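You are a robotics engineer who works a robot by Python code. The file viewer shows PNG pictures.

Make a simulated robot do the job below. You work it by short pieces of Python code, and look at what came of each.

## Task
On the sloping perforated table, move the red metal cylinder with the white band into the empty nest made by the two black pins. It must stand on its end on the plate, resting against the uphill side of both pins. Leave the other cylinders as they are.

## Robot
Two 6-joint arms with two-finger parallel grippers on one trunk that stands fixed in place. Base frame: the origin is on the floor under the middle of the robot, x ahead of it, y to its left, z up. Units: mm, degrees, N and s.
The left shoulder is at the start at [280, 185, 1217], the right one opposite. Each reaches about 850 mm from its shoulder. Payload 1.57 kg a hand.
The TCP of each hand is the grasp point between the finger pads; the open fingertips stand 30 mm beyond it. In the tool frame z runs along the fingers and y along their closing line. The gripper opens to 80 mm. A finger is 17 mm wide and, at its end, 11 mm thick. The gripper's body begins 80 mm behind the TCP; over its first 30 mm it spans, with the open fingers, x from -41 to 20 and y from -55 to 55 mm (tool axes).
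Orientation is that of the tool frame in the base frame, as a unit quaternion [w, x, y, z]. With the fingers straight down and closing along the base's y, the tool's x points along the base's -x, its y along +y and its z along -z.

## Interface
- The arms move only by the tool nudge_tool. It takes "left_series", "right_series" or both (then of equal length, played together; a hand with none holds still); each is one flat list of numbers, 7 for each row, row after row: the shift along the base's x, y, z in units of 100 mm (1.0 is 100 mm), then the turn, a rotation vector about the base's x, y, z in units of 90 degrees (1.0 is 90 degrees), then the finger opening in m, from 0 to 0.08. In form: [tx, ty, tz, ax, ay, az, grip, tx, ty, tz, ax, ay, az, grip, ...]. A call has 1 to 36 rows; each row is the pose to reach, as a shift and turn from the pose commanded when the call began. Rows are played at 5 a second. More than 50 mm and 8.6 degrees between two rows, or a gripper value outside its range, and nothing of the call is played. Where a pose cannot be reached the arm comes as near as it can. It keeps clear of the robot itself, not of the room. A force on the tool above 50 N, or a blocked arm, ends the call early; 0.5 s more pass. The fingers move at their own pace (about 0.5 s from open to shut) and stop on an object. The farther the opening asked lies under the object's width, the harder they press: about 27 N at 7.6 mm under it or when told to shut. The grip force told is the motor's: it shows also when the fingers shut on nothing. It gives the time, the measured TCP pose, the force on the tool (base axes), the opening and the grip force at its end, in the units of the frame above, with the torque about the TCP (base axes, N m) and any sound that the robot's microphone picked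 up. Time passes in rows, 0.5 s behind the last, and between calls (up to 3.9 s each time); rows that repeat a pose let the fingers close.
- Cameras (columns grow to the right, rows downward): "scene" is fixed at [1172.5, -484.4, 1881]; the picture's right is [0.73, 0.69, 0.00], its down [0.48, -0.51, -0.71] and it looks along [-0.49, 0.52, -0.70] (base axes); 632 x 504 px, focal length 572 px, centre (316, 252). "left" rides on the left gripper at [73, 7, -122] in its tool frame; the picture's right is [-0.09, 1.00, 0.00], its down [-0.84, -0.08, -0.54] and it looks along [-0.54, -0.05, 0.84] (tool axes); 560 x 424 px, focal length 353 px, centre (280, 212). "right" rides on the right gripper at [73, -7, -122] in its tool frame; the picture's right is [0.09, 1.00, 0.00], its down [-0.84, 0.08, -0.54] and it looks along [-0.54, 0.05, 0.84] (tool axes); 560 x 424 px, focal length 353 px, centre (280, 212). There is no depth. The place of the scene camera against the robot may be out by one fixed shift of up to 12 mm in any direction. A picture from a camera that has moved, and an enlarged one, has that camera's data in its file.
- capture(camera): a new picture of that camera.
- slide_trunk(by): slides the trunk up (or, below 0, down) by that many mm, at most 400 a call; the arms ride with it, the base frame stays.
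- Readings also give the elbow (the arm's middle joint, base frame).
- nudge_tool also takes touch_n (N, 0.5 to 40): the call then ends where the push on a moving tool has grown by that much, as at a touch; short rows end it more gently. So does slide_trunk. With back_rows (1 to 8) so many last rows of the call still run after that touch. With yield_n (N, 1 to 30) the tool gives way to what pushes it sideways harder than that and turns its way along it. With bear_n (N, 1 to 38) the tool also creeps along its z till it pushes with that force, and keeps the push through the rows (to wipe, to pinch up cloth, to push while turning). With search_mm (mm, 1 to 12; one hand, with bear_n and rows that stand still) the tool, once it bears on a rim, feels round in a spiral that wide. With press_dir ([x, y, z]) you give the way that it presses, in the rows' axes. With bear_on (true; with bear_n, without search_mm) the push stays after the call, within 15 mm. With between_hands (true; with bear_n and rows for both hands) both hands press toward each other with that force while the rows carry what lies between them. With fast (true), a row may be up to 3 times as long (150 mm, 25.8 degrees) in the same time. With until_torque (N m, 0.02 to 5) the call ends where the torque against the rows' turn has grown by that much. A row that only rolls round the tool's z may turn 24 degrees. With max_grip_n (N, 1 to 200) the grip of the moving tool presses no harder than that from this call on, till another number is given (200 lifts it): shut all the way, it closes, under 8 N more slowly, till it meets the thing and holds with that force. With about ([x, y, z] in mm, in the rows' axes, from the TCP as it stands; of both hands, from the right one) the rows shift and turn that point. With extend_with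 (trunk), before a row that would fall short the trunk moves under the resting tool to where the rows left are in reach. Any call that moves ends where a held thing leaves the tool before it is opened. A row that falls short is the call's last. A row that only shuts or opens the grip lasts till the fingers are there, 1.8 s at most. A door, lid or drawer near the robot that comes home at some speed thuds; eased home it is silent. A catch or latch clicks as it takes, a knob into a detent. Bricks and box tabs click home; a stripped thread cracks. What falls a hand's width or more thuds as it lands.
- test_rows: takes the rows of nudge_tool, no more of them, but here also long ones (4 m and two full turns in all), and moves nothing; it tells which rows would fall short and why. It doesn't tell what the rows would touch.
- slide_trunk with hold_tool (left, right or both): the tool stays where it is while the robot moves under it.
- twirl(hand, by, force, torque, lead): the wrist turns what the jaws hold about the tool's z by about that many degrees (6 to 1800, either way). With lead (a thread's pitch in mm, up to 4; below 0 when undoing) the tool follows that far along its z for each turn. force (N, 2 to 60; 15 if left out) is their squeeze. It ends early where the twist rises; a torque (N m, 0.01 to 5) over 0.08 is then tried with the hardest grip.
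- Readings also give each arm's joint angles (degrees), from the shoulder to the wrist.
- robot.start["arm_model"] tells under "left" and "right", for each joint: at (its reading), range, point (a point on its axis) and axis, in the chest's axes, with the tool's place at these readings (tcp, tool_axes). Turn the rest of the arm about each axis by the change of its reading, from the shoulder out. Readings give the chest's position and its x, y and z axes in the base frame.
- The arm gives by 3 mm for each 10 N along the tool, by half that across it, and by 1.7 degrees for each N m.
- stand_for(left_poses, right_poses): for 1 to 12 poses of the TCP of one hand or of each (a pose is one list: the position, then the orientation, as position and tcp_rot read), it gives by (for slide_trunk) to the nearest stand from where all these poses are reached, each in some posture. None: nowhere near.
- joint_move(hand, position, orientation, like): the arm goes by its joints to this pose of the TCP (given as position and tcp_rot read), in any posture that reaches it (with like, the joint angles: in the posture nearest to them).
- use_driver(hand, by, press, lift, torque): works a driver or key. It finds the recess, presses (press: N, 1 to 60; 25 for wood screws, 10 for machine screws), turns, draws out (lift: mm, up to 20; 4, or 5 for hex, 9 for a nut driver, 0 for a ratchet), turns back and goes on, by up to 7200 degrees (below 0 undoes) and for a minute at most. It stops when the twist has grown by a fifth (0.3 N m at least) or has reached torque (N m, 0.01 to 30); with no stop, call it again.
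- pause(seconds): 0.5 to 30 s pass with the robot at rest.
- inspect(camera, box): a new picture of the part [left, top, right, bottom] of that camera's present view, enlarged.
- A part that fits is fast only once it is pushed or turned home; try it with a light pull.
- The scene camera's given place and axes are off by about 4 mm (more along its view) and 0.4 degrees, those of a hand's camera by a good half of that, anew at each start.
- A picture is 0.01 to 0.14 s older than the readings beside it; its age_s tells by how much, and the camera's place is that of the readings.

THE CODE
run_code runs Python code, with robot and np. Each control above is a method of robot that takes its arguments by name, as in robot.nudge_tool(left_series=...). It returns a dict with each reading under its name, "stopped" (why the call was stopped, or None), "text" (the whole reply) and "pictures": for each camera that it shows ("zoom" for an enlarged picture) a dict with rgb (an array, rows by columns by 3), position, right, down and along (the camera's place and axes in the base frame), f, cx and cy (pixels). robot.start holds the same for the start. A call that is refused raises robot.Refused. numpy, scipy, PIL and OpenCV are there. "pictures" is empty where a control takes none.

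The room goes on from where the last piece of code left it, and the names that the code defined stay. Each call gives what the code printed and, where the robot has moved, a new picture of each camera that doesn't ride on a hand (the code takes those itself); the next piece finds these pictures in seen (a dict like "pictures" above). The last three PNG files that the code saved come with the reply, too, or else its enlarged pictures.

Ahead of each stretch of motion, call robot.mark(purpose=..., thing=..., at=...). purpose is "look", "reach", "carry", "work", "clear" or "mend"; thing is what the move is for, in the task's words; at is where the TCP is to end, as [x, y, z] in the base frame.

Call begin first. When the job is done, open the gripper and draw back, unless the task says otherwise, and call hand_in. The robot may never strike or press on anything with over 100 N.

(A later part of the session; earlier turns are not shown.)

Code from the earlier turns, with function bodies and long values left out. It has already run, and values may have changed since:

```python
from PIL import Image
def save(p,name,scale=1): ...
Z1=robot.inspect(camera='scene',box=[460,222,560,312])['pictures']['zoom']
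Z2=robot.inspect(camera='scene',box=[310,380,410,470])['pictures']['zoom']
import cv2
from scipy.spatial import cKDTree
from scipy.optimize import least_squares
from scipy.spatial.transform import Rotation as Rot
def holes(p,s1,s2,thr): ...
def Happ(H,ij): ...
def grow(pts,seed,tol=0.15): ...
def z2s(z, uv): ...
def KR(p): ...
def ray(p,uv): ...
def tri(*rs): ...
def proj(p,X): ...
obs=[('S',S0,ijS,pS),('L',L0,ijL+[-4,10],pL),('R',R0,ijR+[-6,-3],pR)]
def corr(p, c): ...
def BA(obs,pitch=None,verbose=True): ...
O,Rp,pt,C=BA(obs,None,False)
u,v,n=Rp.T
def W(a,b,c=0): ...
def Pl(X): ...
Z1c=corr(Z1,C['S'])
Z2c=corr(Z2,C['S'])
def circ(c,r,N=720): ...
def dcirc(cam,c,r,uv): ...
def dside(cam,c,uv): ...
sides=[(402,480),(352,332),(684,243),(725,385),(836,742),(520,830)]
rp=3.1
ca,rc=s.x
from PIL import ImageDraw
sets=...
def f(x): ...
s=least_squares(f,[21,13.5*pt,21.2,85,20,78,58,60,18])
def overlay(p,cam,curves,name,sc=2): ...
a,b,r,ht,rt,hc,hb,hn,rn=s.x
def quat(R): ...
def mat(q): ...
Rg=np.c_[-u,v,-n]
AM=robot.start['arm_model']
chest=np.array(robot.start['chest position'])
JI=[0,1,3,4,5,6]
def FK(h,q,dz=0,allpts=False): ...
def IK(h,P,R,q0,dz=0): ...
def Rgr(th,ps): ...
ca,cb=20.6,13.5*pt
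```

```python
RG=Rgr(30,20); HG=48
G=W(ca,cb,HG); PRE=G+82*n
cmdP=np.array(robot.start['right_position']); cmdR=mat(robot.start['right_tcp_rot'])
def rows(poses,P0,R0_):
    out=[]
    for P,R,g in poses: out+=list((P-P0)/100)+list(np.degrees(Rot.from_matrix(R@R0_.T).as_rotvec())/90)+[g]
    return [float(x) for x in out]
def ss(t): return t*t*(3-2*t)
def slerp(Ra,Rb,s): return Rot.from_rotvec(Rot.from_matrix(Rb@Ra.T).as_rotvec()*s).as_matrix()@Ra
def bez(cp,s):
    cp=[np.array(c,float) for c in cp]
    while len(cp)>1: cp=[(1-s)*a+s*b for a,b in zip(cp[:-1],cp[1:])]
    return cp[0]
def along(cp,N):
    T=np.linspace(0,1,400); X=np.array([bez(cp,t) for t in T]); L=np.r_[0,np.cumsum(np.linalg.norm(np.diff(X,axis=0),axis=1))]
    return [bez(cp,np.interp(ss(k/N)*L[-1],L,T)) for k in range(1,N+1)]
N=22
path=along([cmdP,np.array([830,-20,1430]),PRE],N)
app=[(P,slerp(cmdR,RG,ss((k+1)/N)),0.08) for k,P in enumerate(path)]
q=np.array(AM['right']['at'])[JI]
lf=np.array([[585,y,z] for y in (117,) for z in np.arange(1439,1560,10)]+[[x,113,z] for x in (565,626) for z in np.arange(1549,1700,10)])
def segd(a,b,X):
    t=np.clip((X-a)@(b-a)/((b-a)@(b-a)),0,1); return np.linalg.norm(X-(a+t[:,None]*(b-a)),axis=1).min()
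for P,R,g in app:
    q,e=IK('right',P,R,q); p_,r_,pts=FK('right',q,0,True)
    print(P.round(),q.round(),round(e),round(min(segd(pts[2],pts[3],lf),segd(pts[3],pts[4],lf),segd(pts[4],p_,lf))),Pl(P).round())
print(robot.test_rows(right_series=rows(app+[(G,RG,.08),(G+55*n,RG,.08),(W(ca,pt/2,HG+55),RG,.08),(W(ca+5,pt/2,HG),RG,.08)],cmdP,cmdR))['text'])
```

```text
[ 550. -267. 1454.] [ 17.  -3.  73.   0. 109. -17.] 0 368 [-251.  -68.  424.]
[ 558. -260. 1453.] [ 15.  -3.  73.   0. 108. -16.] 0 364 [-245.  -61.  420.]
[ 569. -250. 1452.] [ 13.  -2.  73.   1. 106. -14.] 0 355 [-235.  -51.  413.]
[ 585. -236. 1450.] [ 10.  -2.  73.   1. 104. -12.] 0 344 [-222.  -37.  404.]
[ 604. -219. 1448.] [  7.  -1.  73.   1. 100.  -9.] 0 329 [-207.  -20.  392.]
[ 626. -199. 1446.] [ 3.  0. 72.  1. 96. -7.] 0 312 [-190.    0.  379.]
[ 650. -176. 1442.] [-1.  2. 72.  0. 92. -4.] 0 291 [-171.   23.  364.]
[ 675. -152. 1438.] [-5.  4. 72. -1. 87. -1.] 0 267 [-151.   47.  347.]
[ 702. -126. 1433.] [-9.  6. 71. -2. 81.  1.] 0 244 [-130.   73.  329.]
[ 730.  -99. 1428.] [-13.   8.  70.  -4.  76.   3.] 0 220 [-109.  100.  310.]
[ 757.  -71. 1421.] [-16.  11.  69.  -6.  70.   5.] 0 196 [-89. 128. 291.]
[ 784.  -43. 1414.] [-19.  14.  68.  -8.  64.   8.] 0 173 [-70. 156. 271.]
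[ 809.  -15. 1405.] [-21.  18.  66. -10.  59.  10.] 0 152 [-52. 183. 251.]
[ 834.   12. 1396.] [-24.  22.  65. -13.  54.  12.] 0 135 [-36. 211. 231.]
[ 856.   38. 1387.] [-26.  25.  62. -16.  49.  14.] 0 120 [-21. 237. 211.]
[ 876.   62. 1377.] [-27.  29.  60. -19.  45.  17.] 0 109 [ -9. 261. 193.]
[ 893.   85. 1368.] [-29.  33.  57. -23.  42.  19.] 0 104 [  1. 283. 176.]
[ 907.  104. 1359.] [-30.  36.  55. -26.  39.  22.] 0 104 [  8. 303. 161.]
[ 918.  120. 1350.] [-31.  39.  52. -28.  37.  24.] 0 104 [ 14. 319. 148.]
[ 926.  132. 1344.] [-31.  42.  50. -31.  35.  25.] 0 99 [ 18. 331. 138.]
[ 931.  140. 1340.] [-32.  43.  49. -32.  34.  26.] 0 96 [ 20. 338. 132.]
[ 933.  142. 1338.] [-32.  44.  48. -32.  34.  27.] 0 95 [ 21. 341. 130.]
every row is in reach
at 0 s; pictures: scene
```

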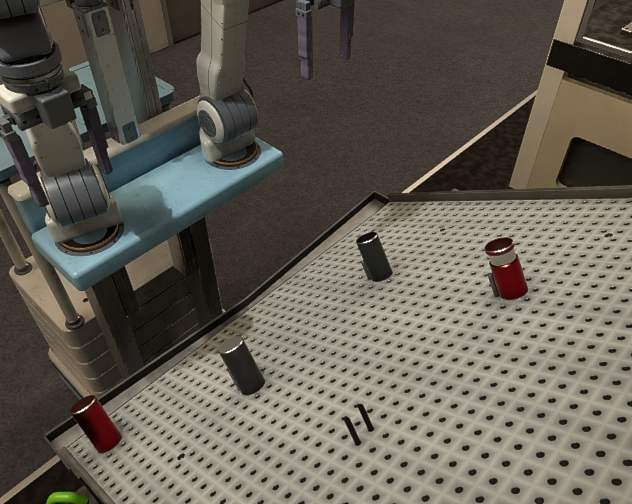

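```python
hd=u*np.cos(np.radians(20))+v*np.sin(np.radians(20))
PRE=G+80*n-18*hd
path=along([cmdP,np.array([830,-20,1430]),PRE],N)
app=[(P,slerp(cmdR,RG,ss((k+1)/N)),0.08) for k,P in enumerate(path)]
def go(poses,**kw):
    global cmdP,cmdR
    r=robot.nudge_tool(right_series=rows(poses,cmdP,cmdR),**kw)
    if r['stopped'] is None: cmdP,cmdR=np.array(poses[-1][0]),poses[-1][1]
    else: cmdP,cmdR=np.array(r['right_position']),mat(r['right_tcp_rot'])
    print(r['text']); print('plate',Pl(r['right_position']).round(1),'cmd',Pl(cmdP).round(1),'rot err',np.degrees(Rot.from_matrix(mat(r['right_tcp_rot'])@RG.T).as_rotvec()@Rp).round(2))
    return r
robot.mark(purpose='reach',thing='red metal cylinder with the white band',at=[float(x) for x in G])
r1=go(app)
R1=robot.capture(camera='right')['pictures']['right']; save(R1,'r1.png',2)
Z4=robot.inspect(camera='scene',box=[400,160,570,310])['pictures']['zoom']; save(Z4,'z4.png',2)
```

```text
time: 5.0
left_position: [585.7, 168.1, 1468.8]
left_tcp_rot: [0.0, 0.0, 1.0, 0.0]
left_force: [0.3, 0.3, 0.0]
left_torque: [-0.02, 0.0, 0.01]
left_finger_gap: 80.2
left_grip_force: 0.1
left_joint angles: [-3.3, 3.2, 0.0, 62.9, 0.0, 113.9, 3.3]
left_elbow: [334.5, 181.7, 1539.9]
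right_position: [918.6, 137.2, 1326.4]
right_tcp_rot: [0.496, -0.175, 0.85, 0.001]
right_force: [0.5, 0.1, -0.1]
right_torque: [-0.02, -0.01, 0.02]
right_finger_gap: 80.0
right_grip_force: 0.0
right_joint angles: [-32.2, 39.6, 0.0, 58.5, -37.7, 29.5, 33.2]
right_elbow: [476.6, -57.2, 1448.8]
right joints allow a turn about the tool's z of: [140.0, -200.0]
trunk travel left (down, up): [-812.0, 178.0]
chest position: [279.2, -0.2, 1217.2]
chest axes: [[1.0, 0.0, -0.0001], [0.0, 1.0, 0.0], [0.0001, 0.0, 1.0]]
plate [  2.1 336.  127. ] cmd [  3.7 334.9 128. ] rot err [0.16 0.08 0.12]
at 5 s; pictures: scene, r1.png, z4.png
```

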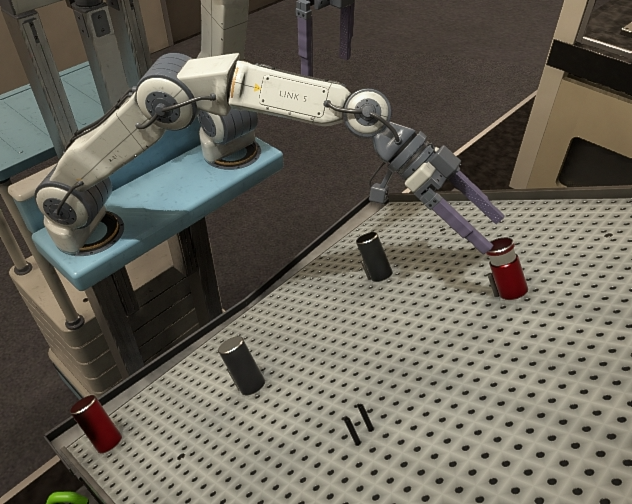

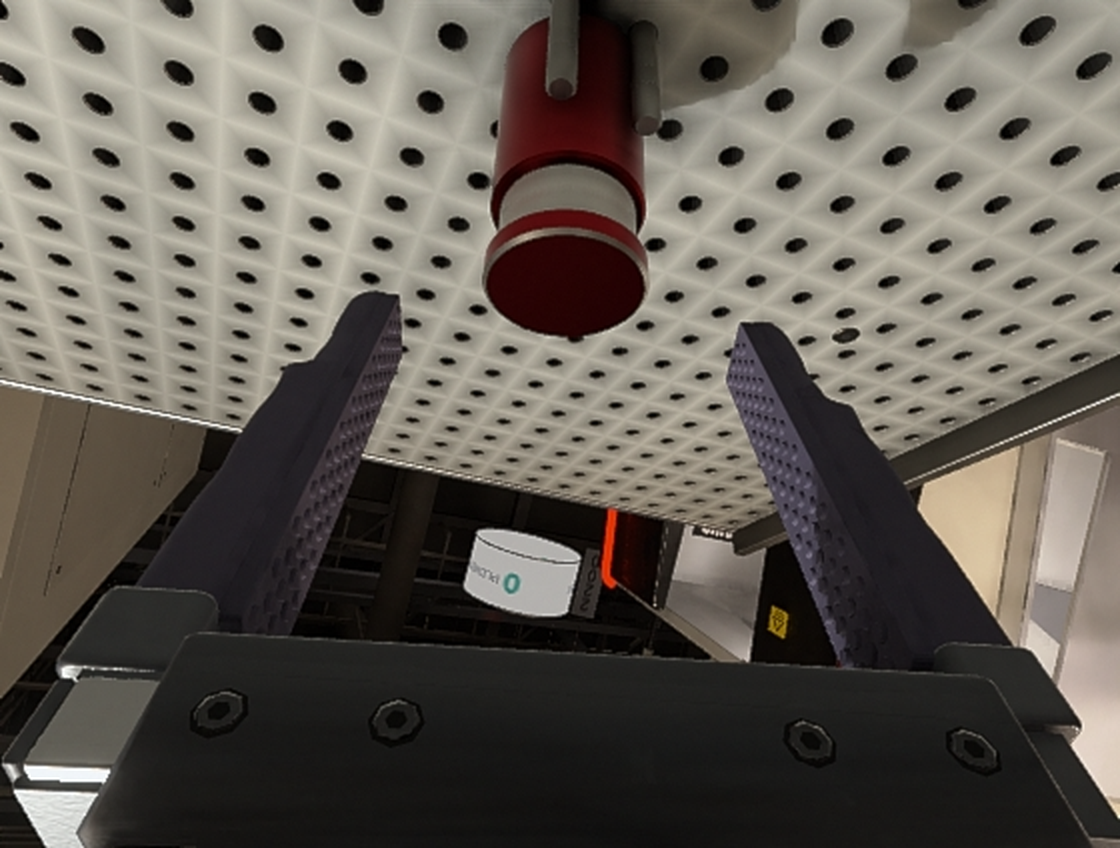

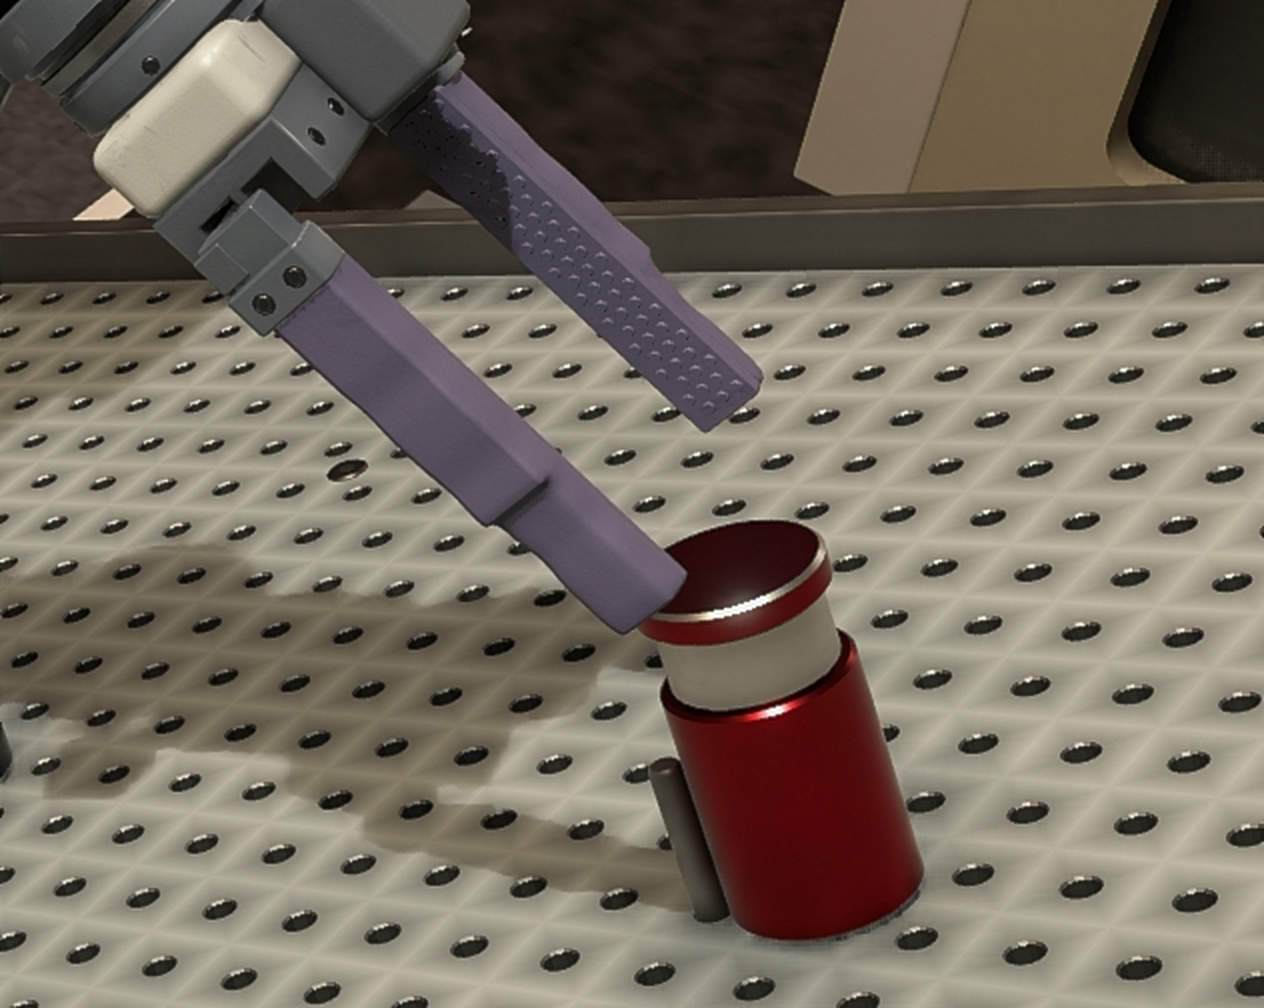

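```python
def match(p,cam,pts,tol=0.25,maxd=420):
    ij=[];px=[]
    for q in pts:
        o,d=ray(cam,q)
        if d@n>-0.05: continue
        t=((O-o)@n)/(d@n)
        if t>maxd: continue
        x=Pl(o+t*d)[:2]/pt
        if np.abs(x-np.round(x)).max()<tol: ij.append(x);px.append(q)
    ij=np.array(ij);px=np.array(px); print('offset mm',np.median(ij-np.round(ij),0)*pt,len(ij))
    ij=np.round(ij); H,m=cv2.findHomography(ij,px,cv2.RANSAC,0.6); m=m.ravel()>0; print(m.sum())
    return ij[m],px[m]
h1=holes(R1,0.7,35,0.35)
ij1,p1=match(R1,corr(R1,C['R']),h1,0.4)
obs2=obs+[('R',R1,ij1,p1)]
Oo,Rpo,pto=O.copy(),Rp.copy(),pt
for ptt in (25,25.4,None): O2,Rp2,pt2,C2=BA(obs2,ptt); print('G',(O2+Rp2@[ca,13.5*pt2,HG]).round(1),G.round(1))
O,Rp,pt,C=O2,Rp2,pt2,C2; u,v,n=Rp.T
P1=np.array(r1['right_position']);Rt1=mat(r1['right_tcp_rot'])
tips=np.array([P1+Rt1@[x,y,z] for y in (-40,40) for x in (-8.5,8.5) for z in np.arange(-30,31,3)])
cur=[circ((ca,13.5*pt,h),rr,60) for h,rr in ((0,21.3),(85.3,20.1),(58.2,21.3))]+[circ((0,j*pt,h),4,12) for j in (13,14) for h in (0,40)]+[tips]
overlay(R1,corr(R1,C['R']),cur,'o1.png'); overlay(Z4,corr(Z4,C['S']),cur,'o2.png')
```

```text
offset mm [1.32085694 0.35370188] 127
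120
cost 825.2 prior 31.4 O [ 980.4 -193.4 1222.5] pitch 25
[[ 0.8611  0.003   0.5085]
 [-0.0043  1.      0.0013]
 [-0.5085 -0.0033  0.8611]]
{'S': array([ 9.97, -9.45,  8.89, -0.04, -0.2 , -0.12]), 'L': array([-0.21,  3.22,  2.2 ,  0.01,  0.34, -0.15]), 'R': array([ 1.01,  5.95, -4.19,  0.01,  0.21,  0.26])}
sd [1.15 1.31 0.8  0.05 0.11 0.06 2.  ]
G [ 972.3  144.  1274.8] [ 974.7  142.4 1267.8]
cost 758.0 prior 10.7 O [ 984.  -200.5 1214.7] pitch 25.4
[[ 0.8603 -0.001   0.5098]
 [ 0.001   1.      0.0002]
 [-0.5098  0.0003  0.8603]]
{'S': array([ 4.89, -3.72, -1.52, -0.15,  0.03,  0.08]), 'L': array([ 1.16, -0.44,  3.41, -0.08,  0.14,  0.07]), 'R': array([-1.41, -0.66, -4.15, -0.02, -0.05,  0.33])}
sd [1.17 1.31 0.8  0.05 0.11 0.06 2.  ]
G [ 977.6  142.4 1266.6] [ 974.7  142.4 1267.8]
cost 756.3 prior 10.1 O [ 983.5 -199.5 1215.8] pitch 25.345
[[ 0.8604 -0.0004  0.5096]
 [ 0.0003  1.      0.0004]
 [-0.5096 -0.0002  0.8604]]
{'S': array([ 5.6 , -4.51, -0.09, -0.13, -0.01,  0.06]), 'L': array([ 0.97,  0.06,  3.24, -0.07,  0.16,  0.04]), 'R': array([-1.08,  0.25, -4.16, -0.02, -0.01,  0.32])}
sd [1.2  1.42 0.99 0.05 0.11 0.06 0.03]
G [ 976.8  142.7 1267.7] [ 974.7  142.4 1267.8]
at 5 s; pictures: o1.png, o2.png
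```

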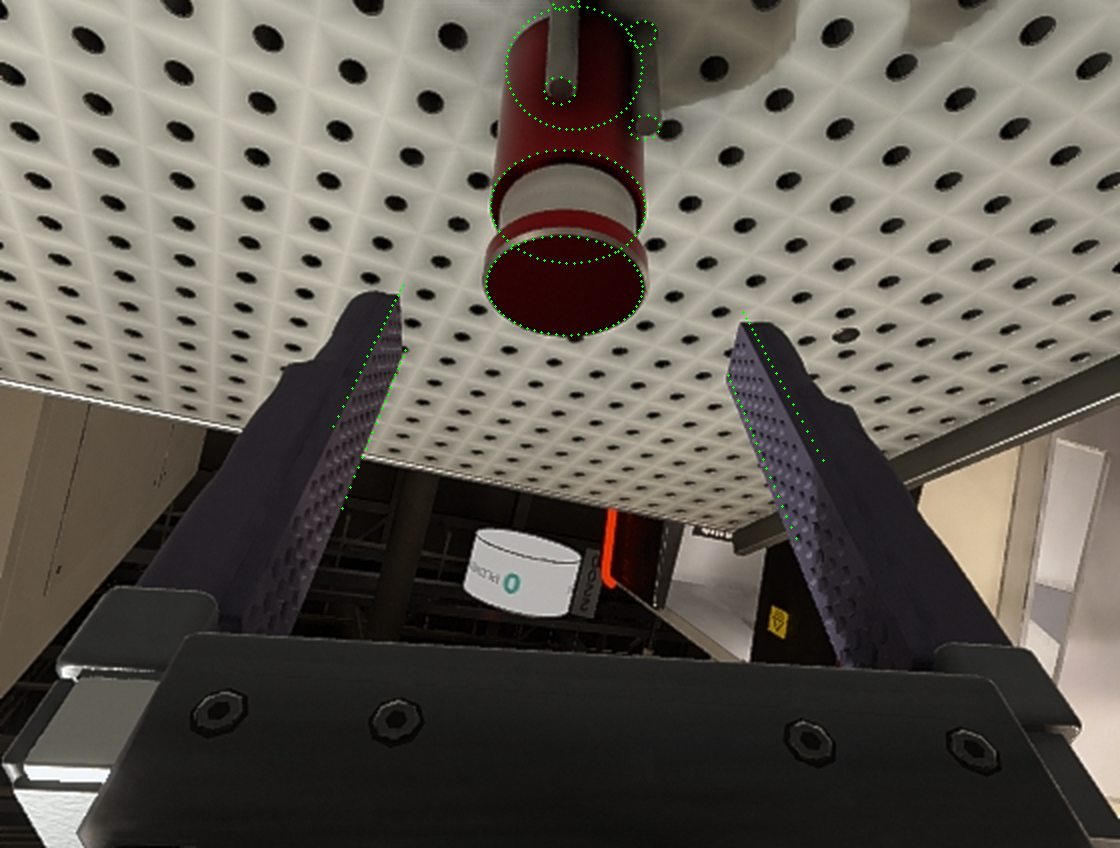

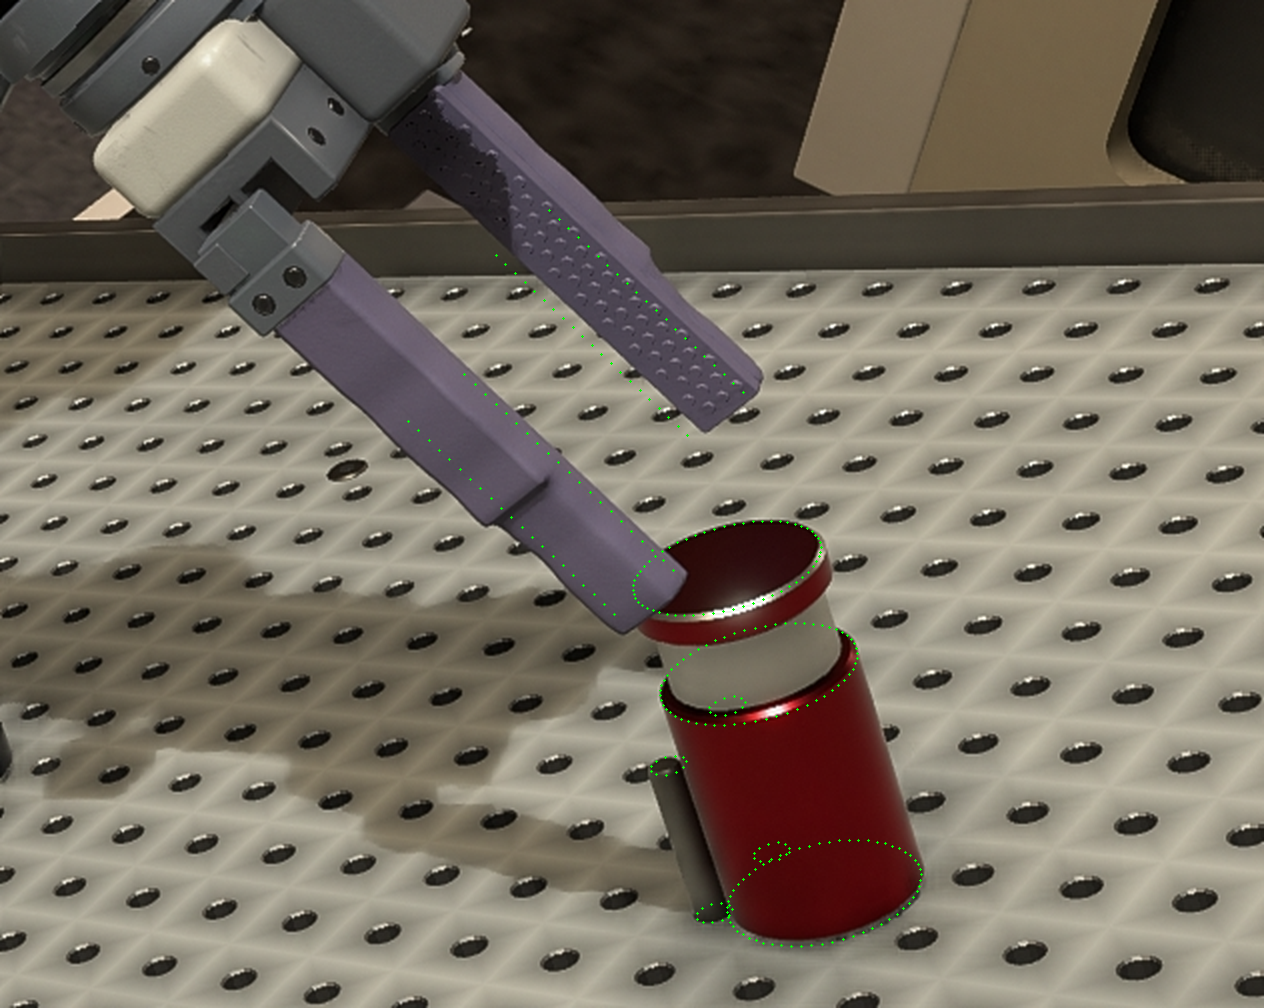

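```python
pt=25.38
cb=13.5*25.345
Gm=W(ca-1.2,cb-0.3,HG+0.5)
Gc=Gm+Rp@[1.3,-1.0,0.8]
N=9
path=along([cmdP,Gc+40*n-4*hd,Gc],N)
r2=go([(P,RG,0.08-0.018*ss((k+1)/N)) for k,P in enumerate(path)])
print(Pl(Gm))
R2=robot.capture(camera='right')['pictures']['right']; save(R2,'r2.png',2)
Z5=robot.inspect(camera='scene',box=[440,200,560,310])['pictures']['zoom']; save(Z5,'z5.png',2)
```

```text
time: 7.4
left_position: [585.7, 168.1, 1468.8]
left_tcp_rot: [0.0, 0.0, 1.0, 0.0]
left_force: [0.0, -0.5, -0.3]
left_torque: [0.0, 0.02, 0.0]
left_finger_gap: 80.2
left_grip_force: 0.2
left_joint angles: [-3.3, 3.2, 0.0, 62.9, 0.0, 113.9, 3.3]
left_elbow: [334.5, 181.7, 1539.9]
right_position: [975.6, 142.9, 1268.8]
right_tcp_rot: [0.498, -0.173, 0.85, 0.003]
right_force: [-0.7, 0.3, 0.5]
right_torque: [0.0, -0.03, -0.02]
right_finger_gap: 61.2
right_grip_force: 0.1
right_joint angles: [-29.6, 54.4, 0.0, 42.0, -32.7, 29.1, 27.3]
right_elbow: [530.2, -40.0, 1377.5]
right joints allow a turn about the tool's z of: [140.0, -200.0]
trunk travel left (down, up): [-812.0, 178.0]
chest position: [279.2, -0.2, 1217.2]
chest axes: [[1.0, 0.0, -0.0001], [0.0, 1.0, 0.0], [0.0001, 0.0, 1.0]]
plate [ 20.1 342.4  49.6] cmd [ 20.7 340.9  49.3] rot err [ 0.42 -0.07 -0.12]
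[ 19.4    341.8575  48.5   ]
at 7 s; pictures: scene, r2.png, z5.png
```

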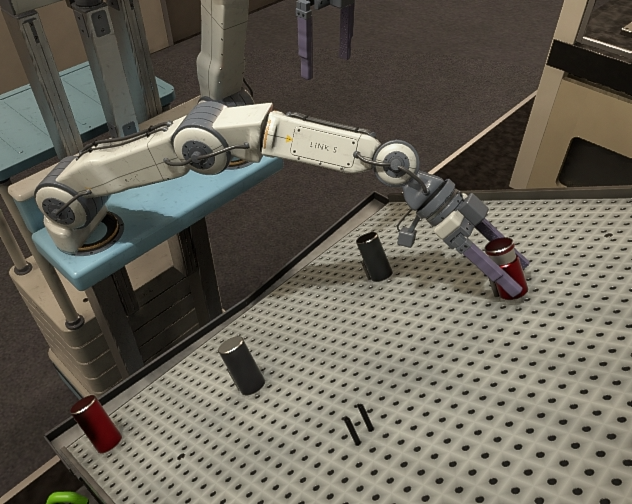

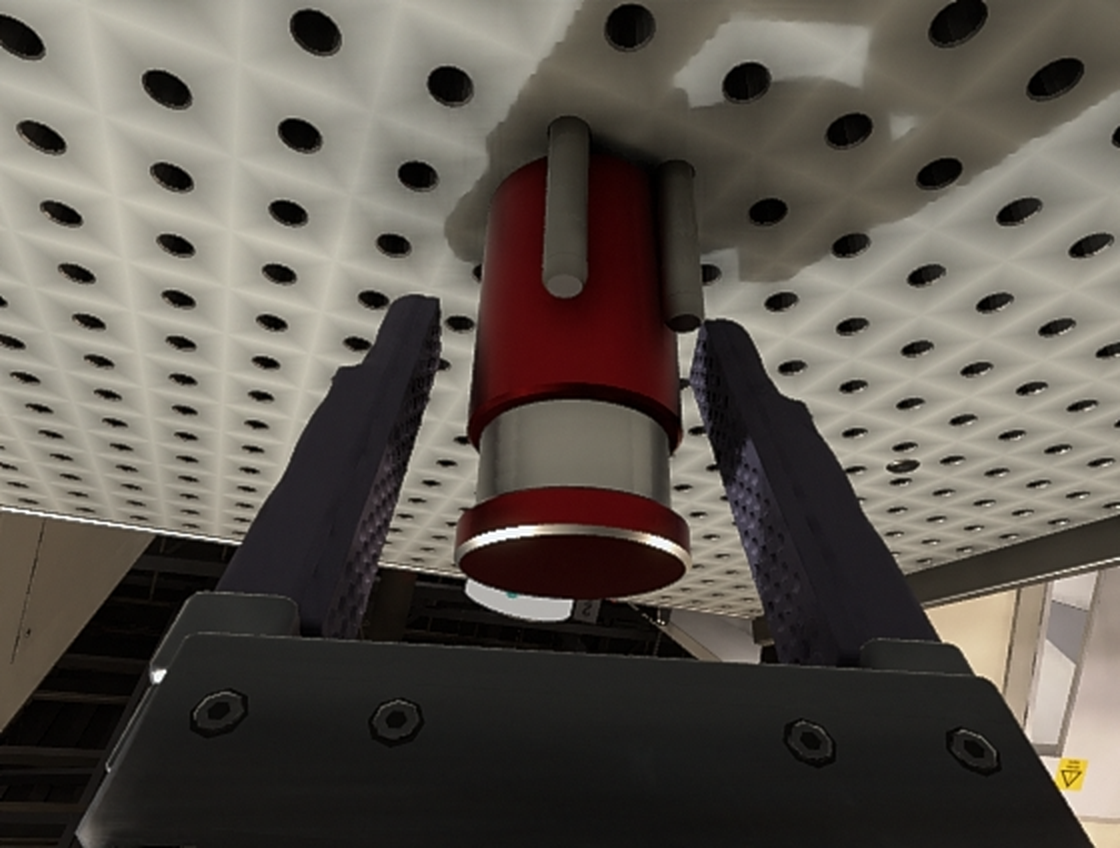

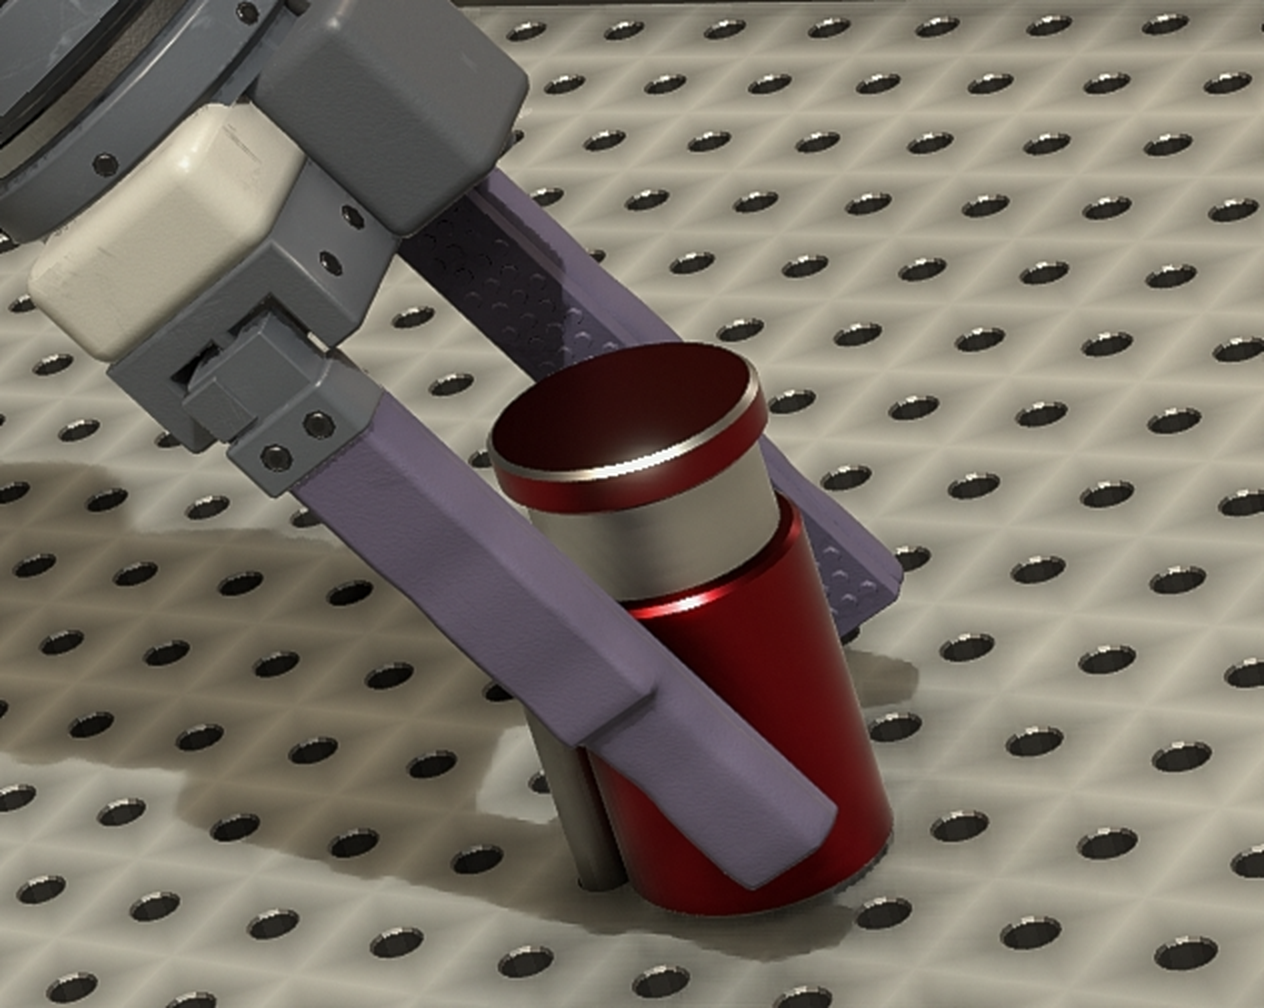

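```python
r3=go([(cmdP,RG,0.028)])
R3=robot.capture(camera='right')['pictures']['right']; save(R3,'r3.png',2)
Z6=robot.inspect(camera='scene',box=[440,200,560,310])['pictures']['zoom']; save(Z6,'z6.png',2)
```

```text
time: 8.0
left_position: [585.7, 168.1, 1468.9]
left_tcp_rot: [0.0, 0.0, 1.0, 0.0]
left_force: [0.8, 0.1, -0.1]
left_mean force: [-0.12, 0.04, 0.18]
left_torque: [-0.03, -0.01, -0.01]
left_finger_gap: 80.2
left_grip_force: 0.1
left_joint angles: [-3.4, 3.2, 0.0, 62.9, 0.0, 113.9, 3.3]
left_elbow: [334.5, 181.7, 1539.9]
right_position: [975.5, 143.2, 1268.8]
right_tcp_rot: [0.498, -0.173, 0.85, 0.003]
right_force: [-0.2, 0.5, 0.3]
right_mean force: [-0.43, 0.0, 0.55]
right_torque: [-0.03, 0.01, 0.01]
right_finger_gap: 42.8
right_grip_force: 27.0
right_joint angles: [-29.6, 54.4, 0.0, 41.9, -32.7, 29.2, 27.3]
right_elbow: [530.2, -40.0, 1377.5]
right joints allow a turn about the tool's z of: [140.0, -200.0]
trunk travel left (down, up): [-812.0, 178.0]
chest position: [279.2, -0.1, 1217.3]
chest axes: [[1.0, 0.0, -0.0001], [0.0, 1.0, -0.0001], [0.0001, 0.0001, 1.0]]
plate [ 20.  342.7  49.6] cmd [ 20.7 340.9  49.3] rot err [ 0.42 -0.07 -0.12]
at 8 s; pictures: scene, r3.png, z6.png
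```

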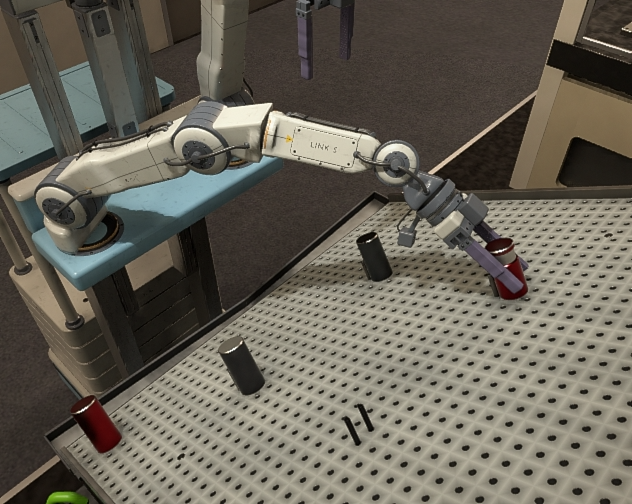

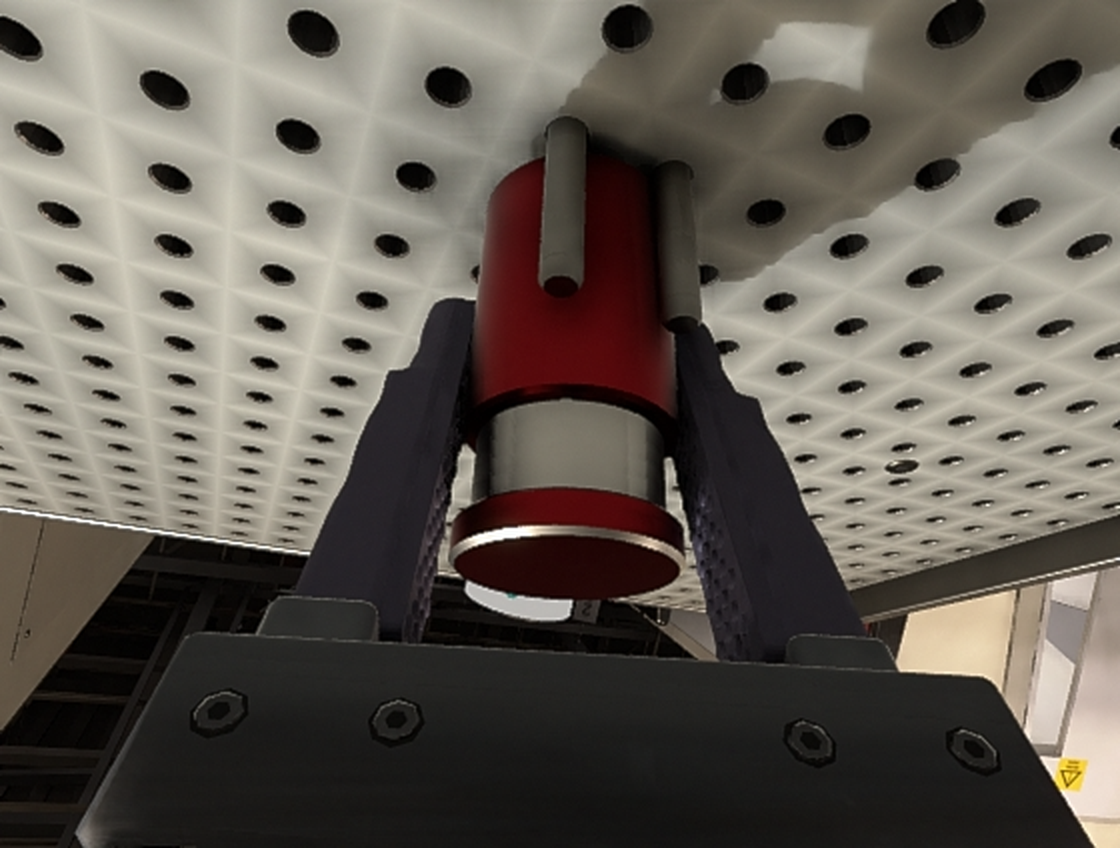

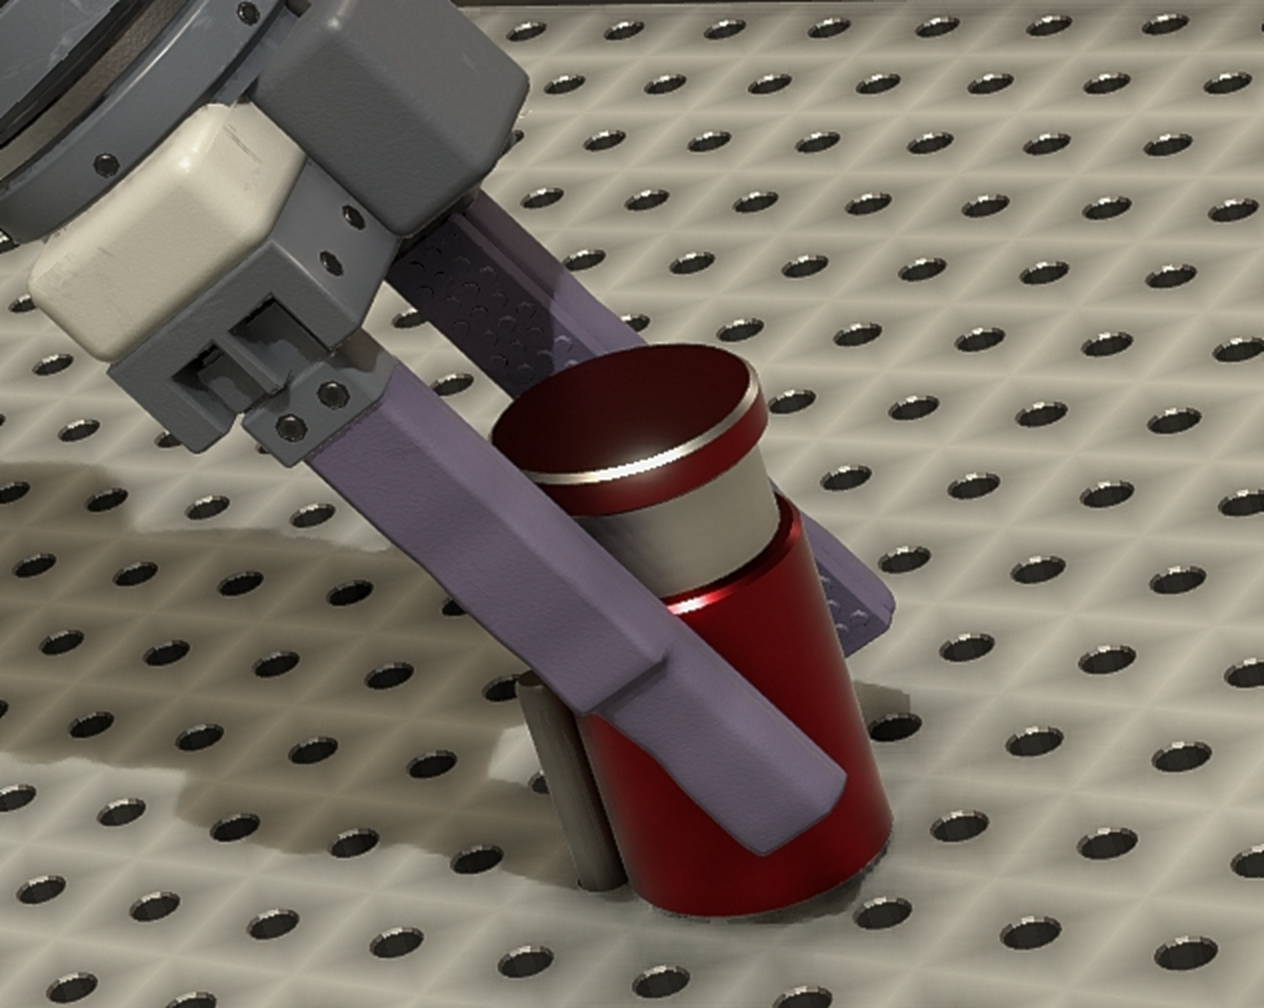

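```python
Pg=np.array(r3['right_position']); Rgm=mat(r3['right_tcp_rot']); Gcmd=cmdP.copy()
D=Pg-13*pt*v
robot.mark(purpose='carry',thing='red metal cylinder with the white band',at=[float(x) for x in D])
N=8
path=along([cmdP,cmdP+18*n+10*u,cmdP+56*n+12*u],N)
r4=go([(P,RG,0.028) for P in path])
R4=robot.capture(camera='right')['pictures']['right']; save(R4,'r4.png',2)
Z7=robot.inspect(camera='scene',box=[420,170,560,310])['pictures']['zoom']; save(Z7,'z7.png',2)
```

```text
time: 10.0
left_position: [585.9, 168.2, 1468.7]
left_tcp_rot: [0.0, 0.0, 1.0, 0.0]
left_force: [-0.3, -1.0, 0.9]
left_torque: [0.0, 0.01, -0.02]
left_finger_gap: 80.2
left_grip_force: 0.0
left_joint angles: [-3.4, 3.2, 0.0, 62.9, 0.0, 113.9, 3.3]
left_elbow: [334.5, 181.7, 1539.9]
right_position: [958.0, 141.7, 1322.9]
right_tcp_rot: [0.497, -0.173, 0.85, 0.003]
right_force: [-0.6, 0.3, -3.1]
right_torque: [0.01, 0.0, 0.02]
right_finger_gap: 42.8
right_grip_force: 26.9
right_joint angles: [-30.5, 50.0, 0.0, 40.0, -28.6, 35.2, 22.6]
right_elbow: [517.1, -47.1, 1401.6]
right joints allow a turn about the tool's z of: [150.0, -190.0]
trunk travel left (down, up): [-812.0, 178.0]
chest position: [279.4, -0.1, 1217.2]
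chest axes: [[1.0, 0.0, -0.0003], [0.0, 1.0, -0.0001], [0.0003, 0.0001, 1.0]]
plate [ 32.5 341.2 105.1] cmd [ 32.7 340.9 105.3] rot err [ 0.41  0.02 -0.11]
at 10 s; pictures: scene, r4.png, z7.png
```

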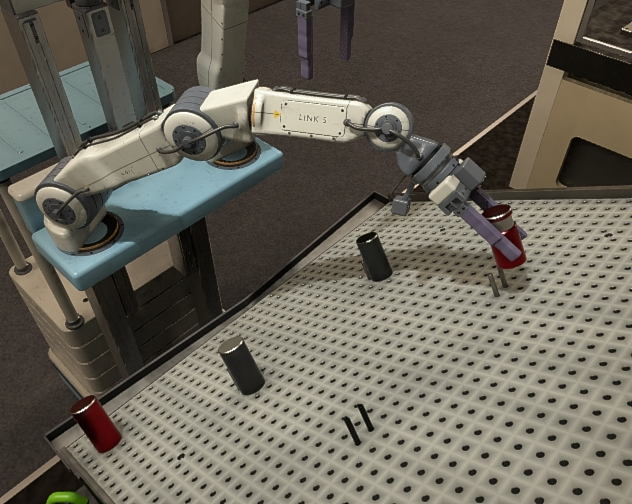

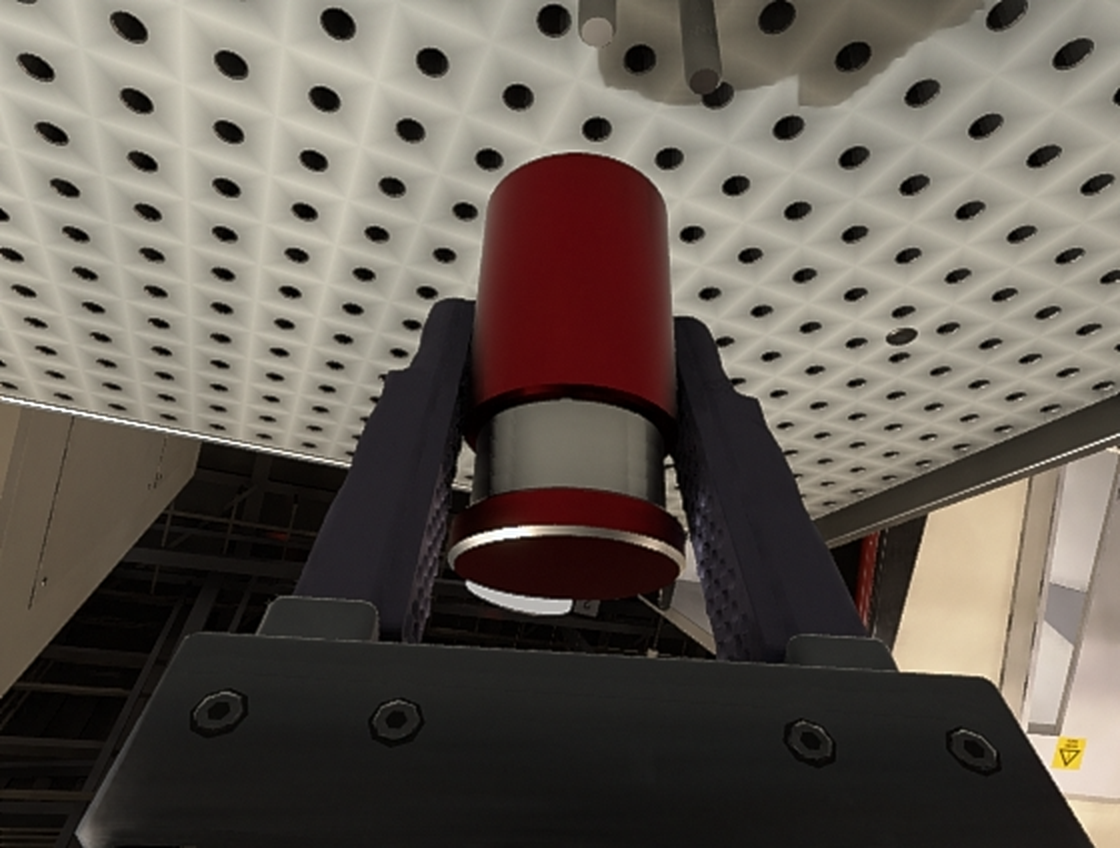

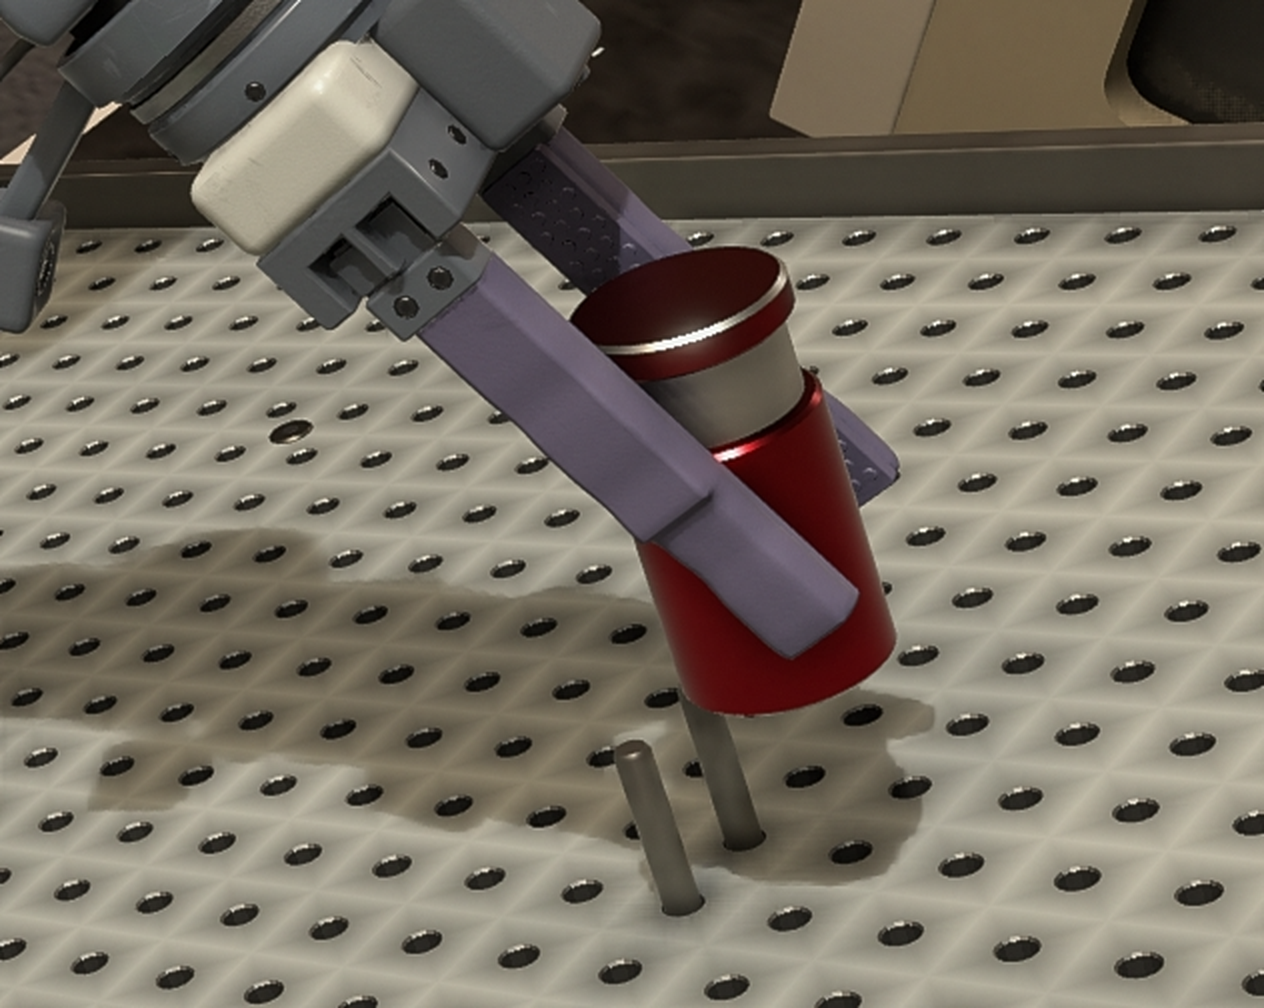

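```python
Dc=Gcmd-13*pt*v
E=Dc+8*u+11*n
N=17
path=along([cmdP,Dc+16*u+66*n+70*v,Dc+13*u+62*n,E],N)
print(np.array([Pl(P) for P in path]).round())
r5=go([(P,RG,0.028) for P in path])
R5=robot.capture(camera='right')['pictures']['right']; save(R5,'r5.png',2)
Z8=robot.inspect(camera='scene',box=[300,340,440,470])['pictures']['zoom']; save(Z8,'z8.png',2)
```

```text
[[ 33. 337. 105.]
 [ 33. 327. 106.]
 [ 33. 312. 106.]
 [ 33. 291. 107.]
 [ 34. 267. 108.]
 [ 34. 240. 109.]
 [ 34. 211. 109.]
 [ 34. 180. 110.]
 [ 35. 149. 110.]
 [ 34. 118. 109.]
 [ 34.  89. 107.]
 [ 34.  62. 103.]
 [ 33.  39.  97.]
 [ 32.  21.  86.]
 [ 30.  13.  74.]
 [ 29.  11.  64.]
 [ 29.  11.  60.]]
time: 13.8
left_position: [585.8, 168.0, 1468.8]
left_tcp_rot: [0.0, 0.0, 1.0, 0.0]
left_force: [-0.5, 0.9, 0.4]
left_torque: [0.05, -0.02, -0.01]
left_finger_gap: 80.2
left_grip_force: 0.1
left_joint angles: [-3.4, 3.2, 0.0, 62.9, 0.0, 113.9, 3.3]
left_elbow: [334.5, 181.7, 1539.9]
right_position: [978.3, -188.7, 1283.7]
right_tcp_rot: [0.494, -0.172, 0.852, -0.001]
right_force: [-0.5, -0.1, -2.7]
right_torque: [-0.02, -0.01, 0.03]
right_finger_gap: 42.8
right_grip_force: 26.4
right_joint angles: [4.6, 36.1, 0.0, 73.3, 48.7, 18.3, -67.0]
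right_elbow: [502.2, -202.3, 1460.9]
right joints allow a turn about the tool's z of: [240.0, -100.0]
trunk travel left (down, up): [-812.0, 178.0]
chest position: [279.3, -0.2, 1217.2]
chest axes: [[1.0, 0.0, -0.0002], [0.0, 1.0, 0.0], [0.0002, 0.0, 1.0]]
plate [30.2 10.8 61.1] cmd [28.7 10.9 60.3] rot err [-0.12  0.35 -0.23]
at 14 s; pictures: scene, r5.png, z8.png
```

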